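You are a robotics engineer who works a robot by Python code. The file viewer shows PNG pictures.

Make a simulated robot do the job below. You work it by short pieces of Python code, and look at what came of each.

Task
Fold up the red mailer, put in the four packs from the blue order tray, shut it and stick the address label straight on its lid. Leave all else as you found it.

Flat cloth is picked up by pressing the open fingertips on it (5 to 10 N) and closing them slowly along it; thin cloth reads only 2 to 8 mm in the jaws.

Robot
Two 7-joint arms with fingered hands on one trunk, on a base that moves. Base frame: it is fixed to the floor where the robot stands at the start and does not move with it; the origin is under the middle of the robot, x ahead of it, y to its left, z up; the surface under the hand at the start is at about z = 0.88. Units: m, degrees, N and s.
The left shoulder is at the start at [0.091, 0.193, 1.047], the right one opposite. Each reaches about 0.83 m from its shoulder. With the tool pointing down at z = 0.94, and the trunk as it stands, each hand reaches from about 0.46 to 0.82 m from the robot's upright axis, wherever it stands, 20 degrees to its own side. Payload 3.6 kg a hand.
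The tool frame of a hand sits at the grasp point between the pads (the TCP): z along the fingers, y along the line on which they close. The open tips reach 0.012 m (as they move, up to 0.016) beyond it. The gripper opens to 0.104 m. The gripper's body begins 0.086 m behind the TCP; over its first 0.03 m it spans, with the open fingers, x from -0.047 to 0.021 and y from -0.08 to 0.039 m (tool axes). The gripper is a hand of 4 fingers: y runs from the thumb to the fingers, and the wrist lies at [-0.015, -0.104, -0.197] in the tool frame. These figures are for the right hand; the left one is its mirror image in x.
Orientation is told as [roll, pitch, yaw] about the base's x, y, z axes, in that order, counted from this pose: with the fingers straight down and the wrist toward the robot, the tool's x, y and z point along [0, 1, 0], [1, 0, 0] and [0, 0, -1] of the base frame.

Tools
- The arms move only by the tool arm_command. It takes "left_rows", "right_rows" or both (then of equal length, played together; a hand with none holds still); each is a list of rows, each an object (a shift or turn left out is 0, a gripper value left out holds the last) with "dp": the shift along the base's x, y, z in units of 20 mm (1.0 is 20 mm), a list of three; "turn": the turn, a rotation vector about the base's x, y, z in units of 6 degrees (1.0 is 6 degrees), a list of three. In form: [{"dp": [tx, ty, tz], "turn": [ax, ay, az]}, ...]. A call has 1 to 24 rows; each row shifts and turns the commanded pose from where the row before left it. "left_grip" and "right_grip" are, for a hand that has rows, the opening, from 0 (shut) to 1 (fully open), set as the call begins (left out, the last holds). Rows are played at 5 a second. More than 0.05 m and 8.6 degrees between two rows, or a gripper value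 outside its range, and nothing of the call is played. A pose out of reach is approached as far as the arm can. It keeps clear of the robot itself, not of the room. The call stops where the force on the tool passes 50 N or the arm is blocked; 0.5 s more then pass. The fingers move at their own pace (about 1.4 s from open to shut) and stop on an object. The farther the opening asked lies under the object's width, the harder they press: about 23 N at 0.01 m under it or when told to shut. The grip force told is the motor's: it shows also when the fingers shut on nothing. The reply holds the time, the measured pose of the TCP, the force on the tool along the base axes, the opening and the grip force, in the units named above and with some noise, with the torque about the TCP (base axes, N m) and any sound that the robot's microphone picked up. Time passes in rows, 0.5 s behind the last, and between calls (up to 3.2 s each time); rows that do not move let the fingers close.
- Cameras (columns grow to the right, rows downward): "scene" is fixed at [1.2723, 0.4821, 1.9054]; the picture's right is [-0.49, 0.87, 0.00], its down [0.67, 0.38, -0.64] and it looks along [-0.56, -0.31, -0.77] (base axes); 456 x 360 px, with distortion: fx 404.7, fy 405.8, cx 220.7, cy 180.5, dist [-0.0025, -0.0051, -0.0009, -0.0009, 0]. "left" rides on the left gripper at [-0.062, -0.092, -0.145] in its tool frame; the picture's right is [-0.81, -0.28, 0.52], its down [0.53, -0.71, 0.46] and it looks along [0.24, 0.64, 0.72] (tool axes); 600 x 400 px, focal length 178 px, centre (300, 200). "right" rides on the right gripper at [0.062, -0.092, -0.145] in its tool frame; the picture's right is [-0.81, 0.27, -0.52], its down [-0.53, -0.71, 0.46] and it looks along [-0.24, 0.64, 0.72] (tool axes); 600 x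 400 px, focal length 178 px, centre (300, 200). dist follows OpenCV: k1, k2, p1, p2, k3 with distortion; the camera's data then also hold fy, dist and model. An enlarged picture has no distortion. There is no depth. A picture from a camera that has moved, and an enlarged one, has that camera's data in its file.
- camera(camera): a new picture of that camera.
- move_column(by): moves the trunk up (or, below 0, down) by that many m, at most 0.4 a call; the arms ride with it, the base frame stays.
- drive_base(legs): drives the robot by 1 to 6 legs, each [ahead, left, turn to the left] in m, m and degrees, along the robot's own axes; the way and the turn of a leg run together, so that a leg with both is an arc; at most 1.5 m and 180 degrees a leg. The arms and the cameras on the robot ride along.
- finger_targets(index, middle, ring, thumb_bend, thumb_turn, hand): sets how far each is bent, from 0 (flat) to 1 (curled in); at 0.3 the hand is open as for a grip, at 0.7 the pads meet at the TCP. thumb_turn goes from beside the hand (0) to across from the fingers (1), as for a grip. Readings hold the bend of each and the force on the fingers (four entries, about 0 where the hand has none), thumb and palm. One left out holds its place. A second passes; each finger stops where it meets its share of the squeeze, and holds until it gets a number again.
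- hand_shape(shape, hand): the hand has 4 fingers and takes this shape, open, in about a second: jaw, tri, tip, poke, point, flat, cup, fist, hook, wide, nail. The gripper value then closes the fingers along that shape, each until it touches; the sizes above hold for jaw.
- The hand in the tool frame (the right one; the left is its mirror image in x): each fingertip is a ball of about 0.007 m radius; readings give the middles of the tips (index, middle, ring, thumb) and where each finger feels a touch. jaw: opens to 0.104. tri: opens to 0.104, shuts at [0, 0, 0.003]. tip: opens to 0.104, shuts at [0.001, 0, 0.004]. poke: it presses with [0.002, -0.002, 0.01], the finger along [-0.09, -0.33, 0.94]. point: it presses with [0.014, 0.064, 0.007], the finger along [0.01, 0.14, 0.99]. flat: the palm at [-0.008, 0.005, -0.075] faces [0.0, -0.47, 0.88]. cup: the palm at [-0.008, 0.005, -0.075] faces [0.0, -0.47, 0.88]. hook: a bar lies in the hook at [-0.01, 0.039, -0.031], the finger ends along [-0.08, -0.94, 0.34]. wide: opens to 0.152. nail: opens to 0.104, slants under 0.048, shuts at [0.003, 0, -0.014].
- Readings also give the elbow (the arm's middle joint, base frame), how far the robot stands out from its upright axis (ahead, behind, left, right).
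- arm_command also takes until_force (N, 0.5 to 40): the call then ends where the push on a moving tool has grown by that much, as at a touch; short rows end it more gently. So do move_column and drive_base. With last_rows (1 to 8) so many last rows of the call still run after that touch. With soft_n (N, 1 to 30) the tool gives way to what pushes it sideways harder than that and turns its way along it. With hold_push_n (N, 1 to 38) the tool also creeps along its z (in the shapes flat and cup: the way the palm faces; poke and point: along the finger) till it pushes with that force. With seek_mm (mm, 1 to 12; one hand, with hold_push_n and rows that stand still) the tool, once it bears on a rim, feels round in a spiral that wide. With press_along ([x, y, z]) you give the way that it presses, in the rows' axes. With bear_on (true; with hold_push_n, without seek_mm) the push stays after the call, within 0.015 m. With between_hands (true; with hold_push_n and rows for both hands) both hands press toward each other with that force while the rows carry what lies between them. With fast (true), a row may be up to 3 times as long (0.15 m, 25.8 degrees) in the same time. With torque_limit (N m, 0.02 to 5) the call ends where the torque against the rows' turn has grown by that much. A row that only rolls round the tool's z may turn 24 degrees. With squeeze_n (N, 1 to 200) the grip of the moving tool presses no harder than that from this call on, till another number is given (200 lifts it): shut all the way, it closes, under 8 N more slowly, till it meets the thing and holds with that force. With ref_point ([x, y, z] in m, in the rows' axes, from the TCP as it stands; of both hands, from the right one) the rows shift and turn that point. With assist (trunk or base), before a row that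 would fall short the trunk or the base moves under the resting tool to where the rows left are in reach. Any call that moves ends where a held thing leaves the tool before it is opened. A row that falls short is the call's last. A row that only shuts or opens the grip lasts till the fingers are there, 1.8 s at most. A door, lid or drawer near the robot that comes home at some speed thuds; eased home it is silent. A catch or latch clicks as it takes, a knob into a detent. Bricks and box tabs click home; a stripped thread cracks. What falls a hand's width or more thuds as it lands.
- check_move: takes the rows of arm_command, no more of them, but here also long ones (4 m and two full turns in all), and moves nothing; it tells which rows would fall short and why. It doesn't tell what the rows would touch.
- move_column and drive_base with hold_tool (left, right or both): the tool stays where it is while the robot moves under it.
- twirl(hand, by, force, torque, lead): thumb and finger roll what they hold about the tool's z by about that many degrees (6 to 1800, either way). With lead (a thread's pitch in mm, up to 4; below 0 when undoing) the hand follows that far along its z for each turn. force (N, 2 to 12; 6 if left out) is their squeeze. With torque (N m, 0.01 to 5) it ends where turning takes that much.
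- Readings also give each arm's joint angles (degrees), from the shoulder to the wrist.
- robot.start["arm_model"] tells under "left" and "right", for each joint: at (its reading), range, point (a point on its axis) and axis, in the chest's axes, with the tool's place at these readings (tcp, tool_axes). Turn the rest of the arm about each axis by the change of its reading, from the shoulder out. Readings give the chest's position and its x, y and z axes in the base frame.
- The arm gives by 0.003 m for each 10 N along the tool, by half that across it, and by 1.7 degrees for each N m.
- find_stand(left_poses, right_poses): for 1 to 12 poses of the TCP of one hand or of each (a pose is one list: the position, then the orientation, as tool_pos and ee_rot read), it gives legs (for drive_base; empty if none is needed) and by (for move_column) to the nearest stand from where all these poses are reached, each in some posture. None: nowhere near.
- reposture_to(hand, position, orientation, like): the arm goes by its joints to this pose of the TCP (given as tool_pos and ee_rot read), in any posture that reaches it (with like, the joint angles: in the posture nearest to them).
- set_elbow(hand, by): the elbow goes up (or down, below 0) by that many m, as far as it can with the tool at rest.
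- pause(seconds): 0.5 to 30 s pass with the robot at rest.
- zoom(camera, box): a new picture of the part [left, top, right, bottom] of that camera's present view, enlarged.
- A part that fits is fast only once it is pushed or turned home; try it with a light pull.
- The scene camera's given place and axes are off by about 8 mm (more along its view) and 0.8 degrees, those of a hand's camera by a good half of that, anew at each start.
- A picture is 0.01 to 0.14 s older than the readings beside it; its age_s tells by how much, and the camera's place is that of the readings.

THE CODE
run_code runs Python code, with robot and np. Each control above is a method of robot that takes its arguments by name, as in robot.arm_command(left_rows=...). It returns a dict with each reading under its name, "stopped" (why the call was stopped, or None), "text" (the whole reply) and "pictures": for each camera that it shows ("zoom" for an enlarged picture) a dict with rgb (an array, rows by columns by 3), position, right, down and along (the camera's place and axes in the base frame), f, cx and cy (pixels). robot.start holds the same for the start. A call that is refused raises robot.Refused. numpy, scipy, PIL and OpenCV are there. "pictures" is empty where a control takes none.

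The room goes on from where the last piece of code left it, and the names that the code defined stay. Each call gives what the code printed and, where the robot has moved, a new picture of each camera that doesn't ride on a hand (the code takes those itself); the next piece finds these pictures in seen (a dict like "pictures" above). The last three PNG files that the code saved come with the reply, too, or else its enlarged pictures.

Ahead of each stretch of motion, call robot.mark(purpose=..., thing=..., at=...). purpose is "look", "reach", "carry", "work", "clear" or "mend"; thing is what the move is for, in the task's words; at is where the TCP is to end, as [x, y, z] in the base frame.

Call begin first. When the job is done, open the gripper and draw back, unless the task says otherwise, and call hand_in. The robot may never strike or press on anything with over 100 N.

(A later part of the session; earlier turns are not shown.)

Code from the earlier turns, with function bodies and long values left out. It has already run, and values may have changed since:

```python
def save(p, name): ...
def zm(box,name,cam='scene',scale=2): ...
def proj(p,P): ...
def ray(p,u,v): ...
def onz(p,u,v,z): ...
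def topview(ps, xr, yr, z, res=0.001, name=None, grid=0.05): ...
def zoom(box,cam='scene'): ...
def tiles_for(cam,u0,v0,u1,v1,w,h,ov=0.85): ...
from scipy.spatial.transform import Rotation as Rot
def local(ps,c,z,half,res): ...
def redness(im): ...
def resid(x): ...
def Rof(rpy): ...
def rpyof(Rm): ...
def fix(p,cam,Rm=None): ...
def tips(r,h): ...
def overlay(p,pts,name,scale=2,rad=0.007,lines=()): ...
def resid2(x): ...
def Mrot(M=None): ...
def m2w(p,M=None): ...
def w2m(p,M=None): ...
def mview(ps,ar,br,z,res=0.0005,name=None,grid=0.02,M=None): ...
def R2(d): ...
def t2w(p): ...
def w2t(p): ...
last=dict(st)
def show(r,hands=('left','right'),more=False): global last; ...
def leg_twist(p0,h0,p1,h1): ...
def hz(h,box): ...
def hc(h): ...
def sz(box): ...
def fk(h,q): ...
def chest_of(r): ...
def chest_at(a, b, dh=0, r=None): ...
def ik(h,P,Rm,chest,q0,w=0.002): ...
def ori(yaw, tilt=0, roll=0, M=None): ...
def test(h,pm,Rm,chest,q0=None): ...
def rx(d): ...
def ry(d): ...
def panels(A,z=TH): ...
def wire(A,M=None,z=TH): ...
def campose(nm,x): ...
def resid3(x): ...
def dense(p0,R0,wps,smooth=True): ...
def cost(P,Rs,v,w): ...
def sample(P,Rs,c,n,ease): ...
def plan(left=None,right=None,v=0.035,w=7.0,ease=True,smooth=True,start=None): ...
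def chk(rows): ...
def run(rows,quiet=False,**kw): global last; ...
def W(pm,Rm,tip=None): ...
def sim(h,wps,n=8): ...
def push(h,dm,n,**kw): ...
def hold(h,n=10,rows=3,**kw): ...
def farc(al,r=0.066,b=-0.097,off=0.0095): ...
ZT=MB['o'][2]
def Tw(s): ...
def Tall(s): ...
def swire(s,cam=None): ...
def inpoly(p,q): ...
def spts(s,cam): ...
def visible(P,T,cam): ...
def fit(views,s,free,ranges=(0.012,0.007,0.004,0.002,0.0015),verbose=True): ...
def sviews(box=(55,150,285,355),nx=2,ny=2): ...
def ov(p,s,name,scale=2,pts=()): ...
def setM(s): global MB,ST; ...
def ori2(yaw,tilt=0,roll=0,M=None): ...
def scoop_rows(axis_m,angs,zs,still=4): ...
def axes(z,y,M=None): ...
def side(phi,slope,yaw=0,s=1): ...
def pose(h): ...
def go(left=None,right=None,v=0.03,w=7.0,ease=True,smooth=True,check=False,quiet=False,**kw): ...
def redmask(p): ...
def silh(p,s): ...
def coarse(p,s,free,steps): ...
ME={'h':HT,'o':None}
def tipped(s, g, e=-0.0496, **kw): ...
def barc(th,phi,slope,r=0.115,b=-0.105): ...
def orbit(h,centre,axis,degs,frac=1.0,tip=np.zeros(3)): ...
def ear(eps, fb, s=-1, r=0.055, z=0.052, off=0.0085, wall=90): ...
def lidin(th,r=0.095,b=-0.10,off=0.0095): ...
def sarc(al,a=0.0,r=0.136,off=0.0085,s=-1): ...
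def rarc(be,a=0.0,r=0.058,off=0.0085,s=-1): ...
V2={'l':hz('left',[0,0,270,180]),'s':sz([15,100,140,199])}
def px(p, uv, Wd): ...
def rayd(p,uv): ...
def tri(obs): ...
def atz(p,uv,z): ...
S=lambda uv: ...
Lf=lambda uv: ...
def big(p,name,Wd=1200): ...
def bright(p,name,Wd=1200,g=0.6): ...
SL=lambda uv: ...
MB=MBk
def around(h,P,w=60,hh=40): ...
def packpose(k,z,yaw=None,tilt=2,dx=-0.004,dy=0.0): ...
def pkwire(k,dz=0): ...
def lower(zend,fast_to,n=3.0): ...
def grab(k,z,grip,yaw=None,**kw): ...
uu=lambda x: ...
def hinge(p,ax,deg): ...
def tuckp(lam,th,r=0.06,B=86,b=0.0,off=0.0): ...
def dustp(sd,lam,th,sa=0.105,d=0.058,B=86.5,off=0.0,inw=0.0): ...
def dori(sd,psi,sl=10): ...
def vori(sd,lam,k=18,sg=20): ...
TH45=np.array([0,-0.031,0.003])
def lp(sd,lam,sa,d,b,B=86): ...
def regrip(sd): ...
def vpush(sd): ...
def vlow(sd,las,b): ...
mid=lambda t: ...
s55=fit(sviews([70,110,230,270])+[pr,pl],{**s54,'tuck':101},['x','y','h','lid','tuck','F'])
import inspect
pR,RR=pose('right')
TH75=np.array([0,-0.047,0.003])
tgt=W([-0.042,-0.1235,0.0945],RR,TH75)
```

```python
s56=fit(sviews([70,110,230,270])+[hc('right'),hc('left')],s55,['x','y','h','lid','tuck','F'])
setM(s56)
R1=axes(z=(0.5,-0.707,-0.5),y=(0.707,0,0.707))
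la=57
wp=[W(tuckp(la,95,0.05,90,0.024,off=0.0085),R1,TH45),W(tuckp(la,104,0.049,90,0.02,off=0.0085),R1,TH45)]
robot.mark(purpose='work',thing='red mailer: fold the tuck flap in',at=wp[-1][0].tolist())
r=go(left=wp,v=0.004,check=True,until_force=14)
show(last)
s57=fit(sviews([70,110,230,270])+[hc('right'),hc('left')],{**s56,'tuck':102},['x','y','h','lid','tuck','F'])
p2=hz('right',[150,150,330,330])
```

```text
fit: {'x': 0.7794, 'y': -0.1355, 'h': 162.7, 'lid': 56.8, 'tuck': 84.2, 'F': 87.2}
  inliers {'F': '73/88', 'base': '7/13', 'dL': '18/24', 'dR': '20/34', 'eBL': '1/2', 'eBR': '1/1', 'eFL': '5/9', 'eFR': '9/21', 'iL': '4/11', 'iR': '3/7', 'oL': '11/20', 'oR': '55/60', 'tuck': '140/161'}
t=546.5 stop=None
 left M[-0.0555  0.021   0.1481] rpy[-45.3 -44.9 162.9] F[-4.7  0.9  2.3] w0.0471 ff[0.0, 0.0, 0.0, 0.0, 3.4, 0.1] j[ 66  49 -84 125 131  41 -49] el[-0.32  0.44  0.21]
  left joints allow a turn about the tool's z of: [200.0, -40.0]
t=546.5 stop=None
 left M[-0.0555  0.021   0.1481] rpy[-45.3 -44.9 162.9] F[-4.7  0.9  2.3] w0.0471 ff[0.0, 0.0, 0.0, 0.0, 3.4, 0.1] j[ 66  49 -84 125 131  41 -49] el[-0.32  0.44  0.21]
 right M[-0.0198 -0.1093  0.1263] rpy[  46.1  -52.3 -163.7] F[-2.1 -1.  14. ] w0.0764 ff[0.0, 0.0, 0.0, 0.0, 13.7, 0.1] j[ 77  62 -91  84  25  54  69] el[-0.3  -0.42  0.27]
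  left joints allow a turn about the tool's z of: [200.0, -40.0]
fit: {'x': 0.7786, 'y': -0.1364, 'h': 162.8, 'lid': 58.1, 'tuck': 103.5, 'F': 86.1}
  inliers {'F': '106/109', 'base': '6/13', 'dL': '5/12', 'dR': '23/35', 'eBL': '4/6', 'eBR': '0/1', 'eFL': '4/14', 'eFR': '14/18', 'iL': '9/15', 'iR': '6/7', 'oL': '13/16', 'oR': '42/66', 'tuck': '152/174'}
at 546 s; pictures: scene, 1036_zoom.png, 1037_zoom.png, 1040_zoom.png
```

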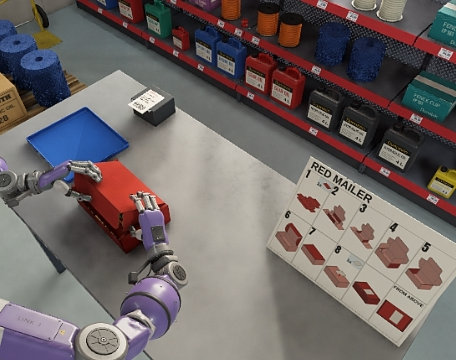

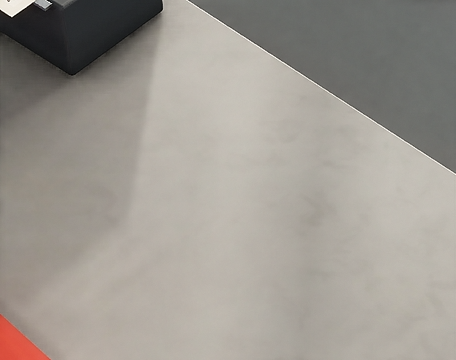

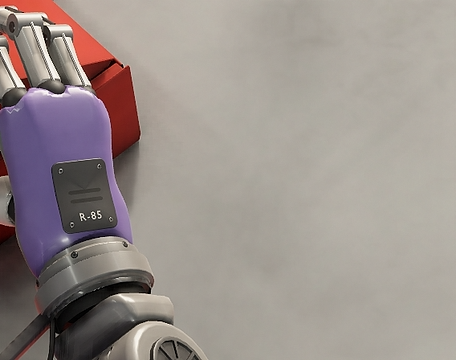

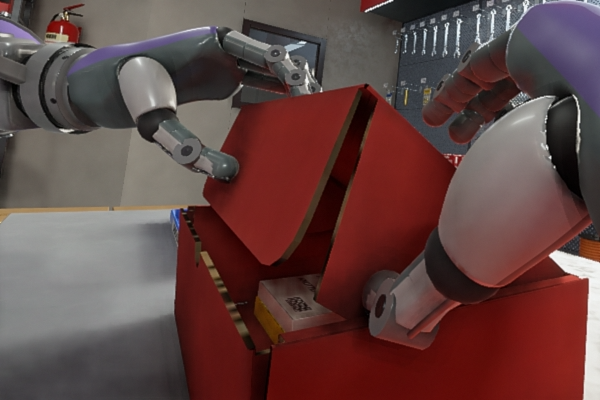

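```python
setM(s57)
print('L tips',np.array([w2m(t) for t in tips(last,'left')]).round(4))
R1=axes(z=(0.5,-0.707,-0.5),y=(0.707,0,0.707))
wp=[W([-0.0795,0.02,0.1137],R1,TH45),W([-0.083,0.02,0.099],R1,TH45)]
robot.mark(purpose='work',thing='red mailer: lower the lid, tuck flap inside the front wall',at=wp[-1][0].tolist())
r=go(left=wp,v=0.005,check=True,until_force=14)
show(last)
print('L tips',np.array([w2m(t) for t in tips(last,'left')]).round(4))
s58=fit(sviews([70,110,230,270])+[hc('right'),hc('left')],{**s57,'tuck':103,'lid':70},['x','y','h','lid','tuck','F'])
p1=sz([60,140,190,260]); p2=hz('right',[150,150,330,330])
big(p1,'a.png',900); big(p2,'b.png',900)
```

```text
L tips [[-0.0351  0.0133  0.1703]
 [-0.0273  0.0248  0.162 ]
 [-0.0205  0.0385  0.1571]
 [-0.0774  0.0178  0.1237]]
t=548.4 stop=None
 left M[-0.0649  0.0232  0.1239] rpy[-45.2 -45.6 162.8] F[-2.9 -1.4  3. ] w0.0458 ff[0.0, 0.1, 3.5, 0.0, 2.5, 0.0] j[ 61  48 -84 123 124  40 -45] el[-0.33  0.44  0.2 ]
  left joints allow a turn about the tool's z of: [190.0, -50.0]
t=548.4 stop=None
 left M[-0.0649  0.0232  0.1239] rpy[-45.2 -45.6 162.8] F[-2.9 -1.4  3. ] w0.0458 ff[0.0, 0.1, 3.5, 0.0, 2.5, 0.0] j[ 61  48 -84 123 124  40 -45] el[-0.33  0.44  0.2 ]
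 right M[-0.0205 -0.1106  0.1261] rpy[  46.2  -52.2 -163.8] F[-2.6  0.2 14.1] w0.0764 ff[0.0, 0.0, 0.0, 0.0, 15.7, 0.0] j[ 77  62 -91  84  25  55  69] el[-0.3  -0.42  0.27]
  left joints allow a turn about the tool's z of: [190.0, -50.0]
L tips [[-0.0444  0.0164  0.1464]
 [-0.0365  0.028   0.1382]
 [-0.0288  0.0418  0.1332]
 [-0.0847  0.0214  0.0998]]
fit: {'x': 0.7795, 'y': -0.1352, 'h': 162.8, 'lid': 68.4, 'tuck': 99.0, 'F': 86.4}
  inliers {'F': '67/113', 'dL': '8/11', 'dR': '19/26', 'eBL': '3/6', 'eBR': '1/2', 'eFL': '2/6', 'eFR': '14/16', 'iL': '5/8', 'iR': '1/2', 'oL': '16/18', 'oR': '60/67', 'tuck': '41/64'}
at 548 s; pictures: scene, a.png, b.png
```

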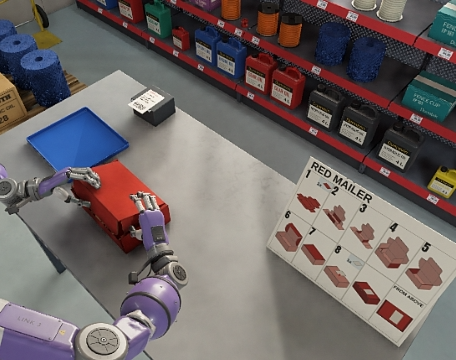

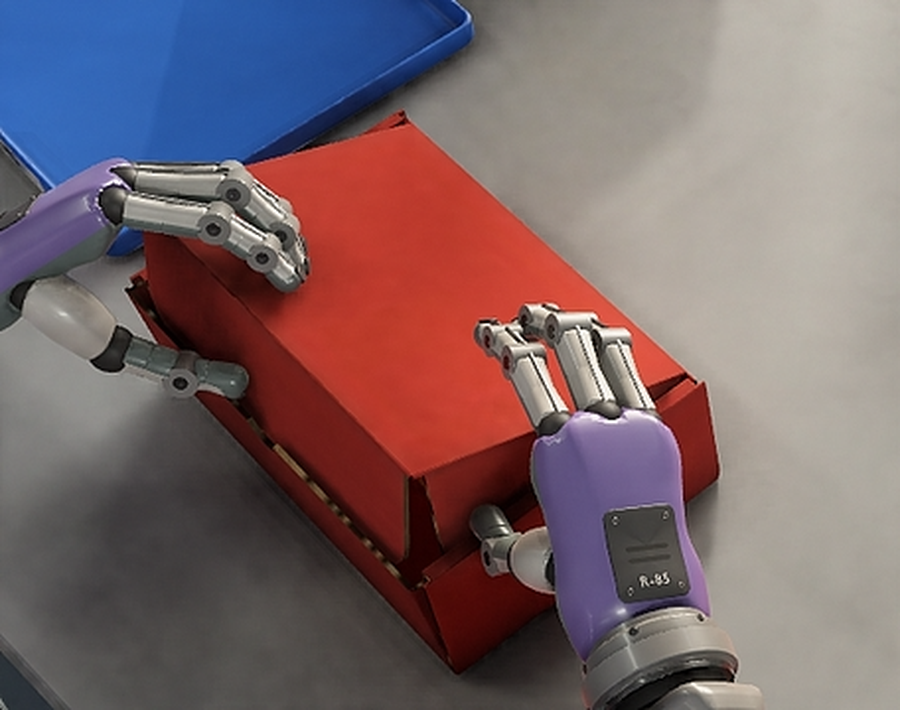

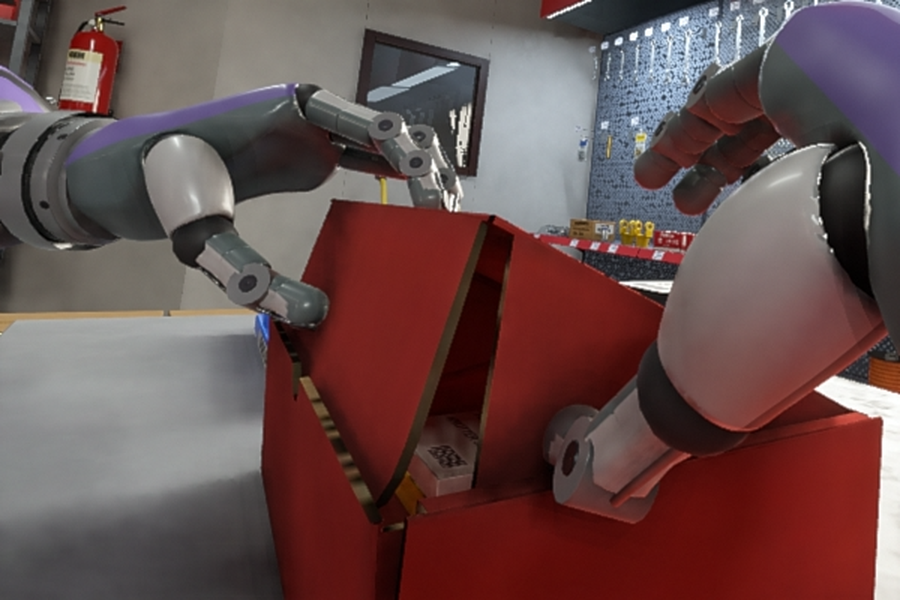

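```python
setM(s58)
R1=axes(z=(0.5,-0.707,-0.5),y=(0.707,0,0.707))
wp=[W([-0.105,0.02,0.095],R1,TH45)]
robot.mark(purpose='work',thing='red mailer: shut the lid',at=W([-0.107,0.02,0.058],R1,TH45)[0].tolist())
r=go(left=wp,v=0.007,check=True,until_force=14)
print('L tips',np.array([w2m(t) for t in tips(last,'left')]).round(4))
pR,RR=pose('right'); mR=w2m(last['right_tool_pos'])
wr=[W(mR+[0,-0.018,0.014],RR),W(mR+[0,-0.05,0.022],RR)]
r=go(left=[W([-0.107,0.02,0.083],R1,TH45)],right=wr,v=0.015,check=True)
print('L tips',np.array([w2m(t) for t in tips(last,'left')]).round(4))
p1=sz([60,140,190,260]); p2=hz('right',[150,150,330,330])
big(p1,'a.png',900); big(p2,'b.png',900)
```

```text
t=549.9 stop=None
 left M[-0.0819  0.0229  0.1192] rpy[-45.1 -45.6 162.9] F[2.8 0.7 2.8] w0.0450 ff[0.1, 0.0, 3.5, 0.1, 0.0, 0.0] j[ 59  49 -85 125 122  42 -46] el[-0.34  0.44  0.2 ]
  left joints allow a turn about the tool's z of: [190.0, -60.0]
L tips [[-0.0613  0.0162  0.1416]
 [-0.0534  0.0278  0.1335]
 [-0.0446  0.0416  0.1277]
 [-0.1018  0.0213  0.0959]]
t=551.3 stop=None
 left M[-0.0861  0.0234  0.1072] rpy[-45.3 -45.4 163. ] F[0.2 0.8 2.3] w0.0450 ff[0.1, 0.0, 2.3, 0.0, 0.0, 0.0] j[ 57  48 -85 124 118  42 -44] el[-0.34  0.44  0.19]
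 right M[-0.0204 -0.16    0.1446] rpy[  45.6  -52.4 -163.4] F[-0.6  0.3  0.3] w0.0764 ff[0.0, 0.1, 0.0, 0.1, 0.0, 0.0] j[ 78  66 -91  81  22  60  74] el[-0.31 -0.43  0.29]
  left joints allow a turn about the tool's z of: [180.0, -60.0] | right joints allow a turn about the tool's z of: [60.0, -280.0]
L tips [[-0.0654  0.0167  0.1296]
 [-0.0576  0.0283  0.1214]
 [-0.051   0.0427  0.115 ]
 [-0.1061  0.0218  0.084 ]]
at 551 s; pictures: scene, a.png, b.png
```

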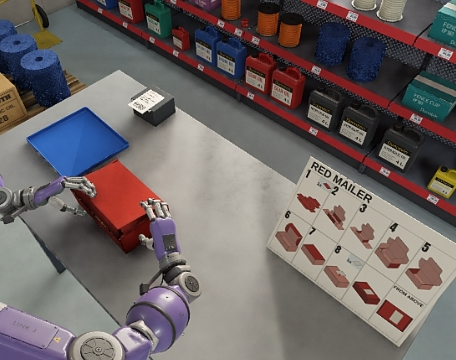

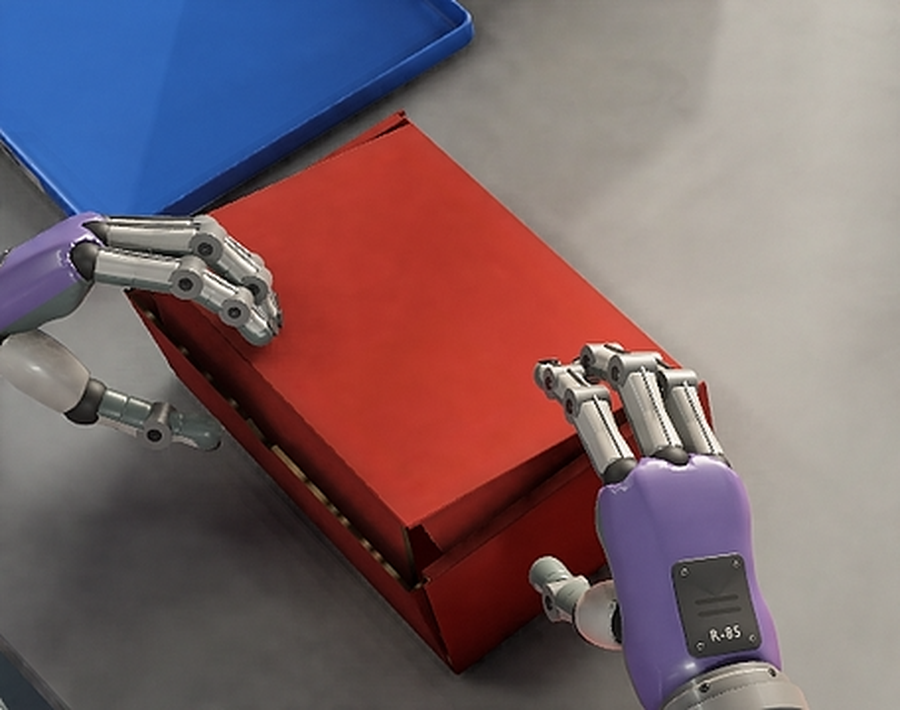

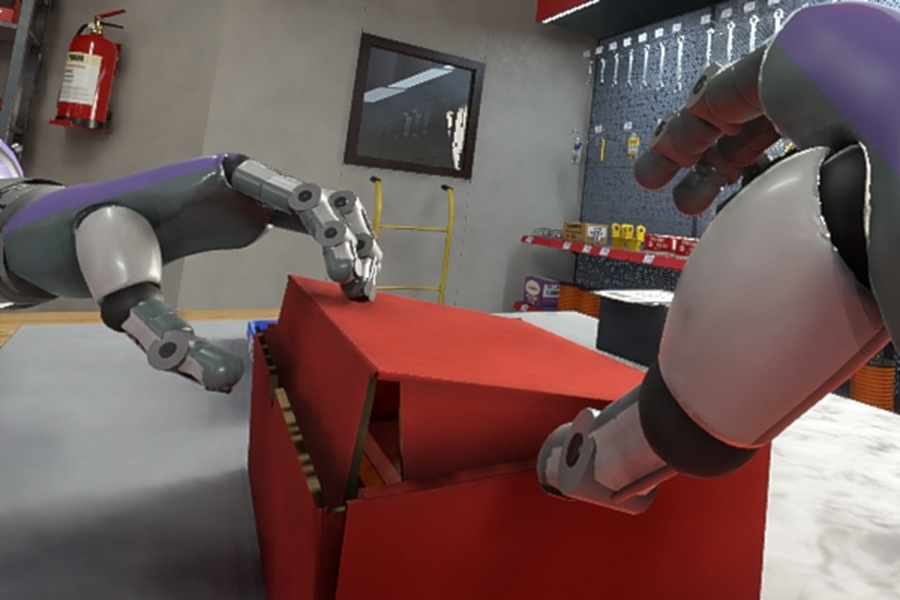

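```python
r=go(left=[W([-0.107,0.02,0.048],R1,TH45)],v=0.005,ease=False,check=True,until_force=10)
print('L tips',np.array([w2m(t) for t in tips(last,'left')]).round(4), last['left_touch'])
p1=sz([60,140,190,260]); p2=hz('right',[150,150,330,330])
big(p1,'a.png',900); big(p2,'b.png',900)
```

```text
t=553.4 stop=None
 left M[-0.088   0.0206  0.0733] rpy[-44.7 -45.8 162.7] F[-2.9  2.6  8.7] w0.0453 ff[0.0, 0.1, 8.2, 0.1, 0.0, 0.1] j[ 55  46 -87 118 110  42 -38] el[-0.34  0.43  0.18]
  left joints allow a turn about the tool's z of: [180.0, -70.0]
L tips [[-0.0674  0.0138  0.0958]
 [-0.0596  0.0255  0.0877]
 [-0.0509  0.0399  0.0847]
 [-0.1078  0.0191  0.0499]] [None, None, [0.0304, 0.0339, 0.0073], None]
at 553 s; pictures: scene, a.png, b.png
```

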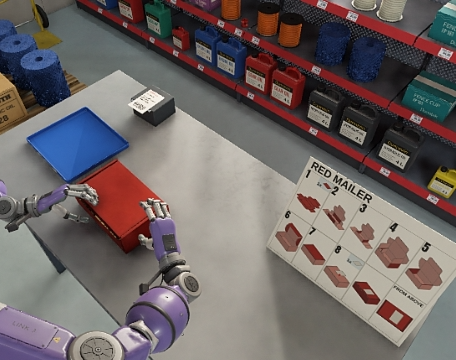

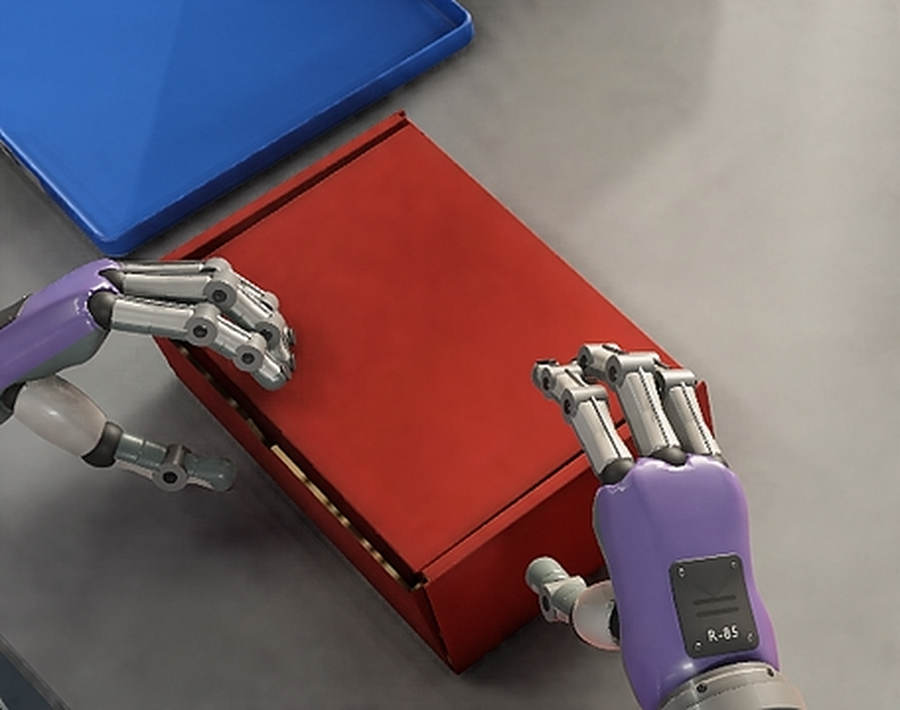

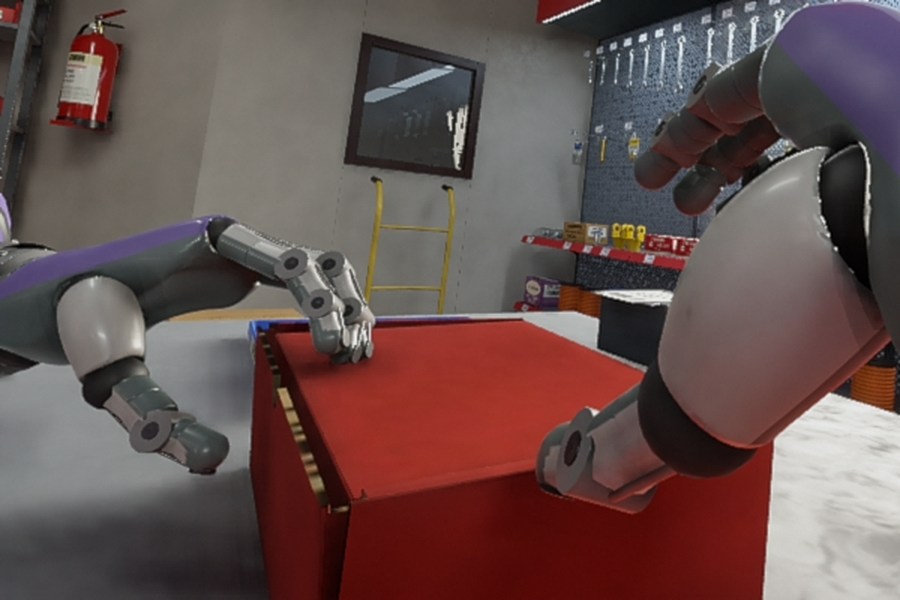

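```python
r=show(robot.pause(seconds=2.5))
pS=sz([120,80,185,130]); big(pS,'a.png',1140)
pRr=hc('right'); pL=hc('left')
Lc=m2w([0.52,0.365,0.081],ME)
print(proj(pRr,Lc),proj(pL,Lc))
pL2=around('left',Lc,90,60); big(pL2,'b.png',1200)
pR2=around('right',Lc,60,40); big(pR2,'c.png',1200)
```

```text
t=555.9 stop=None
 left M[-0.087   0.0207  0.0756] rpy[-44.5 -46.4 162.5] F[-0.6  0.  11.4] w0.0454 ff[0.0, 0.1, 11.5, 0.1, 0.0, 0.1] j[ 55  46 -87 118 110  42 -38] el[-0.34  0.43  0.18]
 right M[-0.021  -0.1596  0.1444] rpy[  45.6  -52.4 -163.4] F[ 0.3 -0.1 -0.6] w0.0764 ff[0.0, 0.0, 0.1, 0.1, 0.1, 0.0] j[ 78  66 -91  81  22  60  74] el[-0.31 -0.43  0.29]
(array([298.09836174, 237.0975646 ]), np.float64(0.7318799700633206)) (array([152.84841135, 221.09652218]), np.float64(0.47294118103934507))
at 556 s; pictures: scene, a.png, b.png, c.png
```

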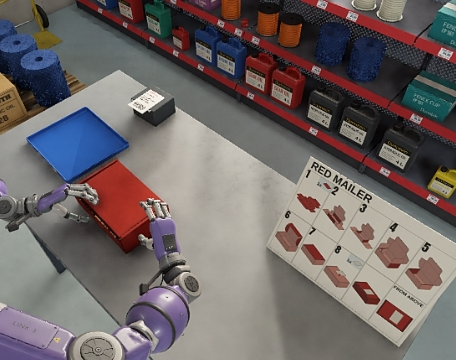

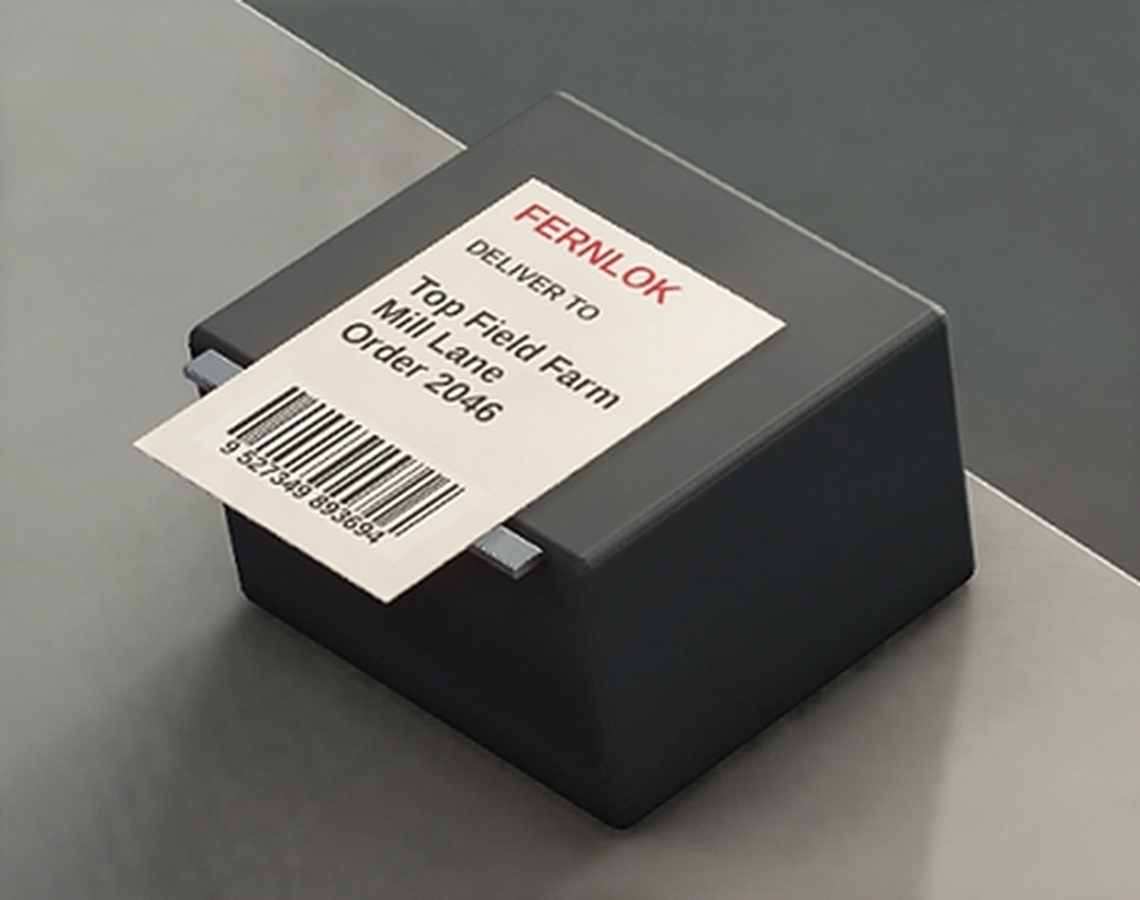

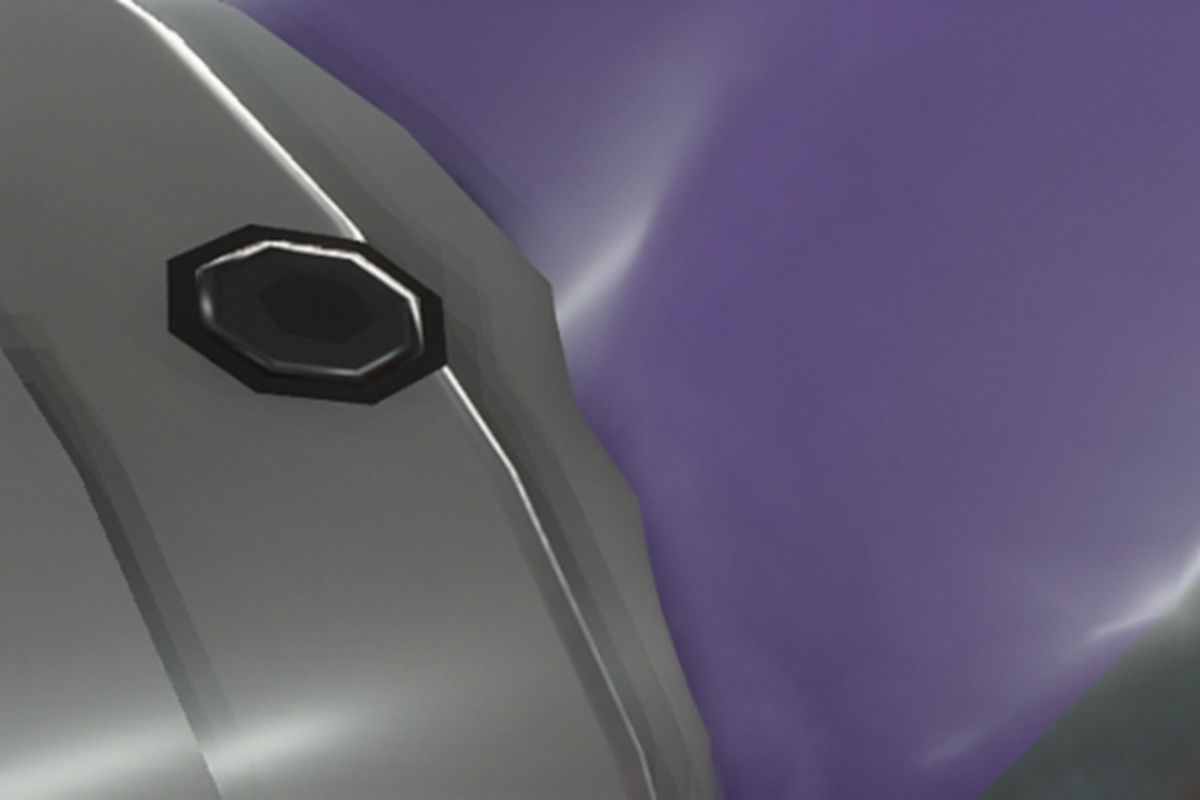

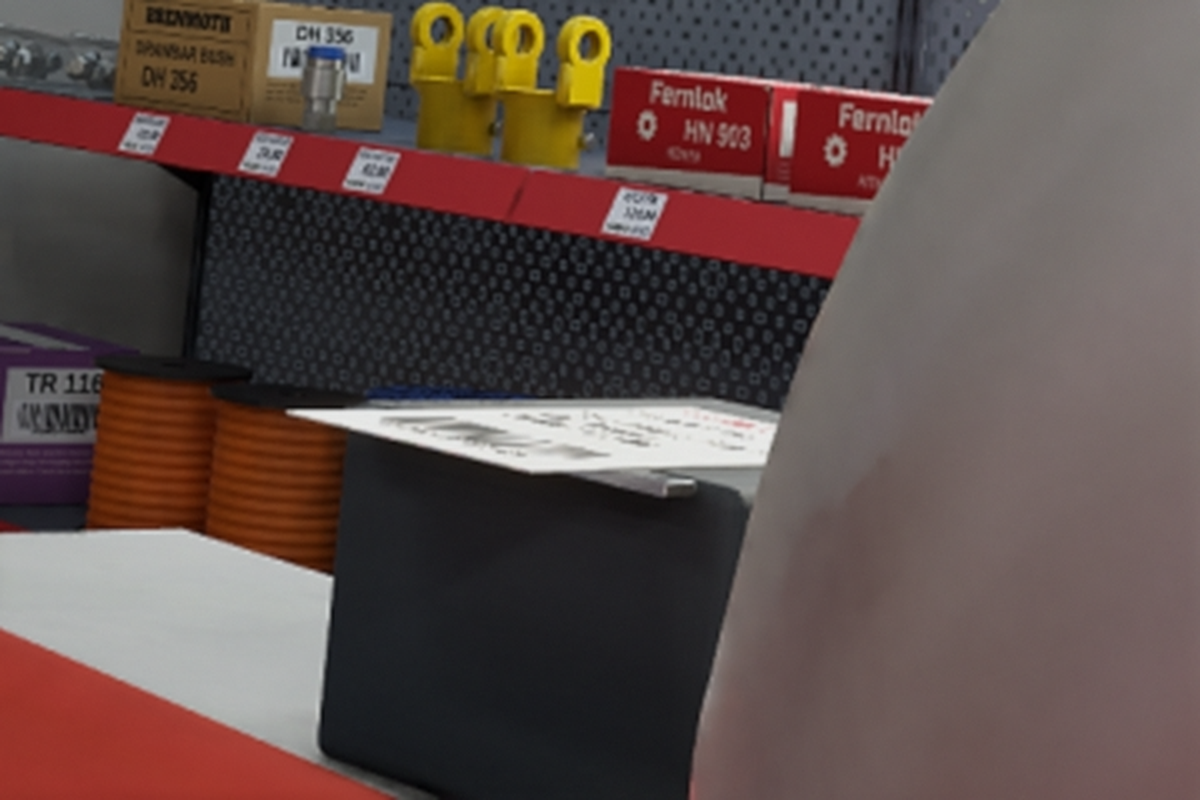

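```python
PS=lambda uv:(pS,px(pS,uv,1140)); PR=lambda uv:(pR2,px(pR2,uv,1200)); L3=lambda uv:(V2['l3'],px(V2['l3'],uv,1200))
cs={'nl':[PS((133,444)),PR((287,412)),L3((585,579))],'nr':[PS((387,603)),PR((533,472)),L3((901,170))],'fr':[PS((787,324)),L3((496,248))],'fl':[PS((534,178)),PR((690,398)),L3((242,565))]}
LC={}
for k,o in cs.items():
    t=tri(o); P=t[0] if isinstance(t,tuple) else t; LC[k]=P; print(k,w2m(P,ME).round(4),t[1] if isinstance(t,tuple) else '')
    if len(o)==3:
        for pr in ([0,1],[0,2],[1,2]):
            t=tri([o[i] for i in pr]); P=t[0] if isinstance(t,tuple) else t; print('   ',pr,w2m(P,ME).round(4))
t=tri([PS((517,572)),PR((668,484))]); print('bar nr',w2m(t[0] if isinstance(t,tuple) else t,ME).round(4))
t=tri([PS((542,552)),PR((697,484))]); print('bar fr',w2m(t[0] if isinstance(t,tuple) else t,ME).round(4))
for k,uv in dict(nl=(133,444),nr=(387,603),fr=(787,324),fl=(534,178),barn=(517,572),barf=(542,552),pnr=(588,560),pnl=(190,332),pfl=(560,92),pfr=(947,312)).items():
    print(k,[w2m(atz(pS,px(pS,uv,1140),ZT+z),ME).round(4) for z in (0.076,0.081)])
print('foot',[w2m(atz(pS,px(pS,uv,1140),ZT),ME).round(4) for uv in ((624,829),(243,594),(974,572))])
print(w2m(V2['l3']['position'],ME),w2m(pR2['position'],ME),w2m(pS['position'],ME))
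```

```text
nl [0.4665 0.4024 0.0759] [0.0019, 0.0024, 0.0021]
    [0, 1] [0.4677 0.405  0.0736]
    [0, 2] [0.4647 0.4026 0.0779]
    [1, 2] [0.4682 0.4018 0.0754]
nr [0.4702 0.3259 0.076 ] [0.002, 0.0026, 0.0024]
    [0, 1] [0.4712 0.328  0.0737]
    [0, 2] [0.4685 0.3265 0.078 ]
    [1, 2] [0.472  0.325  0.0756]
fr [0.5824 0.3325 0.0785] [0.0015, 0.0015]
fl [0.5797 0.4079 0.0772] [0.0015, 0.0016, 0.0017]
    [0, 1] [0.5795 0.4078 0.0763]
    [0, 2] [0.5781 0.4081 0.0785]
    [1, 2] [0.5817 0.4079 0.0771]
bar nr [0.4956 0.3167 0.0729]
bar fr [0.5034 0.3176 0.0728]
nl [array([-0.1014, -0.5408,  0.9566]), array([-0.1046, -0.5461,  0.9616])]
nr [array([-0.1011, -0.5467,  0.9566]), array([-0.1043, -0.5516,  0.9616])]
fr [array([-0.0923, -0.5462,  0.9566]), array([-0.0961, -0.5512,  0.9616])]
fl [array([-0.0926, -0.5403,  0.9566]), array([-0.0964, -0.5457,  0.9616])]
barn [array([-0.0993, -0.5476,  0.9566]), array([-0.1026, -0.5525,  0.9616])]
barf [array([-0.0987, -0.5475,  0.9566]), array([-0.1021, -0.5524,  0.9616])]
pnr [array([-0.0983, -0.5482,  0.9566]), array([-0.1017, -0.5531,  0.9616])]
pnl [array([-0.099 , -0.5393,  0.9566]), array([-0.1024, -0.5447,  0.9616])]
pfl [array([-0.0908, -0.5389,  0.9566]), array([-0.0947, -0.5444,  0.9616])]
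pfr [array([-0.0903, -0.5479,  0.9566]), array([-0.0943, -0.5528,  0.9616])]
foot [array([-0.0538, -0.4846,  0.8806]), array([-0.0548, -0.4676,  0.8806]), array([-0.0383, -0.4838,  0.8806])]
[0.20036888 0.5011102  0.19026548] [ 0.0430583  -0.20505983  0.16177263] [-0.14870139 -0.61966705  1.03014209]
at 556 s; pictures: none, as the robot has not moved
```

```python
for k,uv in dict(nl=(133,444),nr=(387,603),fr=(787,324),fl=(534,178),barn=(517,572),barf=(542,552),pnr=(588,560),pnl=(190,332),pfl=(560,92),pfr=(947,312)).items():
    print(k,[w2m(atz(pS,px(pS,uv,1140),z),ME).round(4) for z in (0.073,0.077)])
print('foot',[w2m(atz(pS,px(pS,uv,1140),0),ME).round(4) for uv in ((624,829),(243,594),(974,572))])
o=m2w([0.4683,0.3642,0],ME); ML={'o':o,'h':ME['h']+3.0}
def chest_low(d,r=None):
    r=r or last; c,Rc=chest_of(r); hd=np.radians(r['robot x, y, heading'][2]); f=np.array([np.cos(hd),np.sin(hd),0]); l=np.array([-f[1],f[0],0])
    return c+f*d*0.2-[0,0,d], Rot.from_rotvec(l*np.radians(16*d/0.205)).as_matrix()@Rc
q0=np.asarray(last['left_joint angles'],float)
for d in (0,0.08,0.15):
  for t in (55,65):
    for yaw in (0,-20):
      for qs in (q0,np.array([80,30,-60,50,-30,-50,40.]),np.array([80,30,-60,50,60,-50,-30.])):
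        Rm=ori(yaw,t,0,ML); q,ep,er,pts=ik('left',m2w([0.009,0,0.077],ML),Rm,chest_low(d),qs)
        print(d,t,yaw,q.round().astype(int),'%.3f %.1f'%(ep,er),'el',w2m(pts[3],ME).round(2),'wr',w2m(pts[5],ME).round(3))
```

```text
nl [array([0.4669, 0.4067, 0.073 ]), array([0.4643, 0.4024, 0.077 ])]
nr [array([0.4704, 0.3301, 0.073 ]), array([0.4678, 0.3261, 0.077 ])]
fr [array([0.5851, 0.3362, 0.073 ]), array([0.582 , 0.3322, 0.077 ])]
fl [array([0.5812, 0.4125, 0.073 ]), array([0.5782, 0.4082, 0.077 ])]
barn [array([0.4946, 0.3179, 0.073 ]), array([0.4919, 0.314 , 0.077 ])]
barf [array([0.5021, 0.3189, 0.073 ]), array([0.4994, 0.315 , 0.077 ])]
pnr [array([0.5068, 0.3101, 0.073 ]), array([0.5041, 0.3062, 0.077 ])]
pnl [array([0.498 , 0.4263, 0.073 ]), array([0.4953, 0.4219, 0.077 ])]
pfl [array([0.6048, 0.431 , 0.073 ]), array([0.6016, 0.4266, 0.077 ])]
pfr [array([0.6107, 0.3144, 0.073 ]), array([0.6075, 0.3105, 0.077 ])]
foot [array([0.5049, 0.3104, 0.    ]), array([0.4982, 0.4278, 0.    ]), array([0.6116, 0.316 , 0.    ])]
0 55 0 [ 82  15 -85  23 107  30 -24] 0.000 0.0 el [-0.    0.38  0.23] wr [0.255 0.368 0.105]
0 55 0 [ 82  15 -85  23 -72 -30 156] 0.000 0.0 el [-0.    0.38  0.23] wr [0.255 0.368 0.105]
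0 55 0 [ 75  11 -44  23  67  21 -23] 0.000 0.0 el [-0.01  0.37  0.21] wr [0.255 0.368 0.105]
0 55 -20 [ 83  14 -77  11  42  28  33] 0.008 5.0 el [-0.    0.38  0.24] wr [0.259 0.427 0.119]
0 55 -20 [ 80  12 -34  11  -8  27  42] 0.008 5.0 el [-0.    0.38  0.24] wr [0.259 0.427 0.119]
0 55 -20 [ 82  14 -57  11  18  27  37] 0.008 5.0 el [-0.    0.38  0.24] wr [0.259 0.427 0.119]
0 65 0 [ 79   8 -65  11  74  35 -10] 0.006 3.7 el [-0.01  0.35  0.22] wr [0.248 0.366 0.083]
0 65 0 [  82    9 -103   11  -69  -38  171] 0.006 3.7 el [-0.01  0.35  0.22] wr [0.248 0.366 0.083]
0 65 0 [ 76   6 -30  11  37  32  -6] 0.006 3.7 el [-0.01  0.35  0.22] wr [0.248 0.366 0.083]
0 65 -20 [ 81  14 -73  11  49  34  23] 0.013 9.1 el [-0.01  0.38  0.23] wr [0.25  0.42  0.098]
0 65 -20 [ 77  10 -17  11 -14  32  32] 0.013 9.1 el [-0.01  0.38  0.23] wr [0.25  0.42  0.098]
0 65 -20 [ 79  13 -53  11  27  32  25] 0.013 9.1 el [-0.01  0.38  0.23] wr [0.25  0.42  0.098]
0.08 55 0 [ 92  31 -80  58 139  33 -62] 0.000 0.0 el [-0.01  0.47  0.18] wr [0.255 0.368 0.105]
0.08 55 0 [ 72  17 -26  58 -43 -16  73] 0.000 0.0 el [-0.03  0.41  0.1 ] wr [0.255 0.368 0.105]
0.08 55 0 [ 69  -1  10  58  23 -10 -30] 0.000 0.0 el [-0.03  0.33  0.08] wr [0.255 0.368 0.105]
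0.08 55 -20 [ 77  22 -26  45 128 -15 -94] 0.000 0.0 el [-0.02  0.44  0.12] wr [0.27  0.444 0.105]
0.08 55 -20 [ 81  27 -45  45  -9  12  59] 0.000 0.0 el [-0.02  0.46  0.14] wr [0.27  0.444 0.105]
0.08 55 -20 [ 91  32 -75  45  56  16  18] 0.000 0.0 el [-0.01  0.47  0.18] wr [0.27  0.444 0.105]
0.08 65 0 [ 87  28 -76  51 115  38 -44] 0.000 0.0 el [-0.01  0.45  0.15] wr [0.254 0.368 0.066]
0.08 65 0 [ 83  27 -67  51 -70 -35 134] 0.000 0.0 el [-0.01  0.45  0.14] wr [0.254 0.368 0.066]
0.08 65 0 [ 70  13 -20  51  66  15 -44] 0.000 0.0 el [-0.03  0.39  0.09] wr [0.254 0.368 0.066]
0.08 65 -20 [  97   28 -102   35   83   39   13] 0.000 0.0 el [0.01 0.45 0.19] wr [0.269 0.444 0.066]
0.08 65 -20 [ 78  20 -30  35  -6  26  42] 0.000 0.0 el [-0.01  0.43  0.13] wr [0.269 0.444 0.066]
0.08 65 -20 [ 87  27 -70  35  50  30  19] 0.000 0.0 el [-0.01  0.45  0.16] wr [0.269 0.444 0.066]
0.15 55 0 [105  38 -84  71 156  38 -75] 0.000 0.0 el [0.   0.5  0.15] wr [0.255 0.368 0.105]
0.15 55 0 [ 83  27 -38  71 -21 -28  64] 0.000 0.0 el [-0.01  0.46  0.06] wr [0.255 0.368 0.105]
0.15 55 0 [ 75   1   6  71   5 -23  -8] 0.000 0.0 el [-0.02  0.34  0.01] wr [0.255 0.368 0.105]
0.15 55 -20 [ 93  38 -57  61 106   0 -42] 0.000 0.0 el [-0.01  0.5   0.11] wr [0.27  0.444 0.105]
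0.15 55 -20 [ 93  38 -57  61  -3   0  67] 0.000 0.0 el [-0.01  0.5   0.11] wr [0.27  0.444 0.105]
0.15 55 -20 [ 84  30 -33  61  81 -11 -35] 0.000 0.0 el [-0.02  0.48  0.07] wr [0.27  0.444 0.105]
0.15 65 0 [ 96  36 -74  68 132  39 -63] 0.000 0.0 el [-0.    0.49  0.11] wr [0.254 0.368 0.066]
0.15 65 0 [ 73  14 -15  68 -48 -13  67] 0.000 0.0 el [-0.03  0.4   0.01] wr [0.254 0.368 0.066]
0.15 65 0 [ 83  29 -47  68 126  28 -78] 0.000 0.0 el [-0.02  0.47  0.06] wr [0.254 0.368 0.066]
0.15 65 -20 [104  39 -87  58  88  26  -4] 0.000 0.0 el [-0.    0.51  0.14] wr [0.269 0.444 0.066]
0.15 65 -20 [ 82  29 -33  58 -10  10  54] 0.000 0.0 el [-0.02  0.47  0.06] wr [0.269 0.444 0.066]
0.15 65 -20 [ 91  36 -59  58  59  15   5] 0.000 0.0 el [-0.01  0.5   0.1 ] wr [0.269 0.444 0.066]
at 556 s; pictures: none, as the robot has not moved
```

```python
mL=w2m(last['left_tool_pos'])
wp=[W(mL+[-0.002,0.0,0.02],R1),W(mL+[-0.006,0.025,0.06],axes(z=(0.58,-0.62,-0.5),y=(0.65,0,0.75)))]
robot.mark(purpose='clear',thing='red mailer: let go of the shut lid',at=wp[-1][0].tolist())
r=go(left=wp,v=0.018,check=True)
s59=fit(sviews([70,110,230,270])+[hc('right'),hc('left')],{**s58,'tuck':90,'lid':90,'dR':90,'dL':90},['x','y','h','lid','F'])
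p1=sz([60,140,190,260]); p2=hz('right',[150,150,330,330])
big(p1,'a.png',900); big(p2,'b.png',900); big(hc('left'),'c.png',1200)
```

```text
t=557.9 stop=None
 left M[-0.0942  0.046   0.1312] rpy[-39.4 -49.2 162.9] F[-0.5 -1.2  0. ] w0.0440 ff[0.0, 0.0, 0.0, 0.1, 0.1, 0.0] j[ 58  53 -86 131 122  48 -53] el[-0.35  0.45  0.2 ]
  left joints allow a turn about the tool's z of: [170.0, -120.0]
fit: {'x': 0.7787, 'y': -0.1344, 'h': 163.0, 'lid': 94.1, 'F': 91.3}
  inliers {'F': '116/126', 'eBL': '10/12', 'eBR': '10/15', 'eFL': '7/18', 'eFR': '15/22', 'iL': '3/4', 'iR': '2/2', 'oL': '9/42', 'oR': '40/67'}
at 558 s; pictures: scene, a.png, b.png, c.png
```

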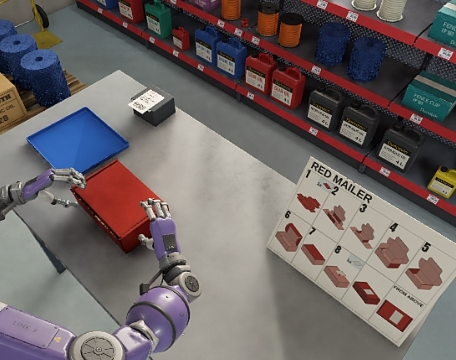

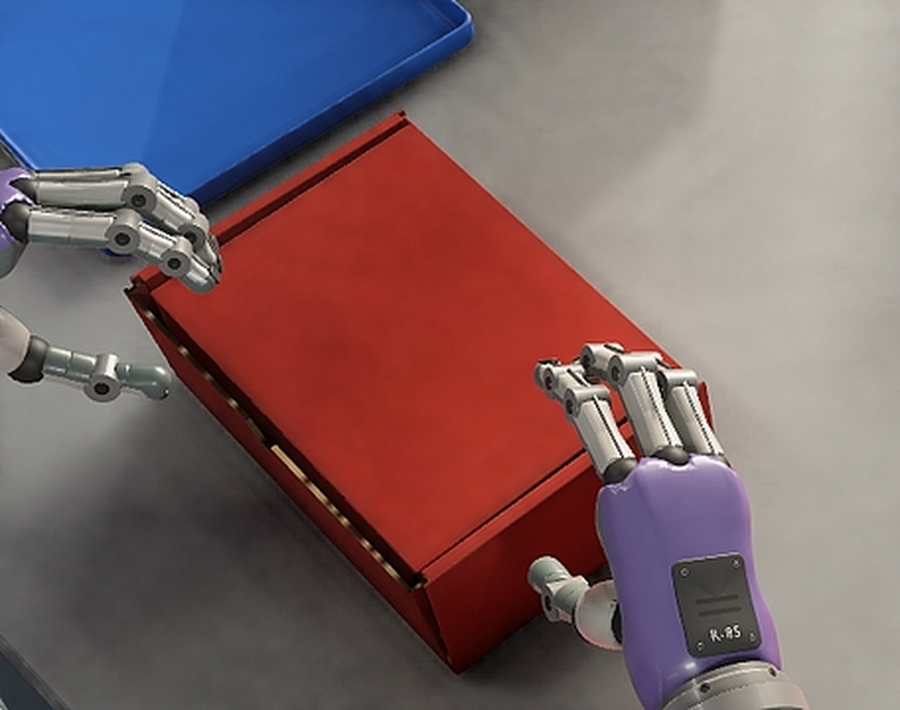

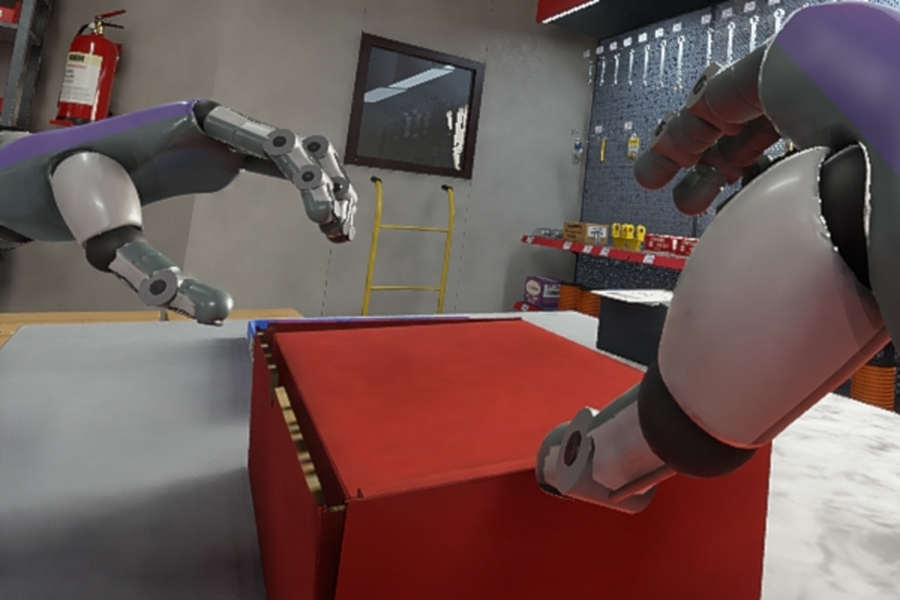

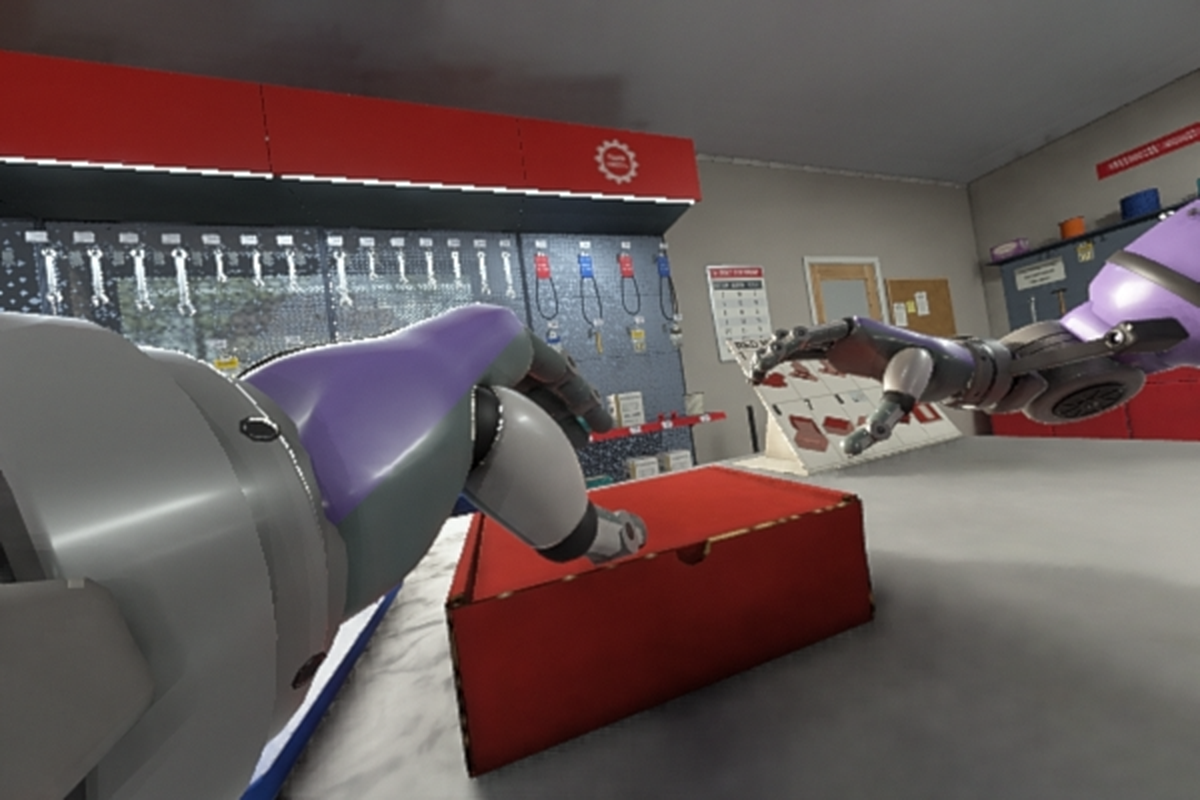

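```python
A=lambda uv:(p1,px(p1,uv,900)); B_=lambda uv:(p2,px(p2,uv,900))
for k,o in dict(fr=[A((418,568)),B_((348,500))],fl=[A((150,290)),B_((279,333))],bl=[A((396,124)),B_((520,320))]).items():
    P,e=tri(o); print(k,w2m(P).round(4),e)
pb=sz([345,270,435,345]); big(pb,'a.png',1140)
pb2=sz([305,240,395,315]); big(pb2,'b.png',1140)
```

```text
fr [-0.0757 -0.1093  0.0743] [0.0004, 0.0004]
fl [-0.076   0.1202  0.0766] [0.002, 0.002]
bl [0.0787 0.1212 0.082 ] [0.0039, 0.0039]
at 558 s; pictures: a.png, b.png
```

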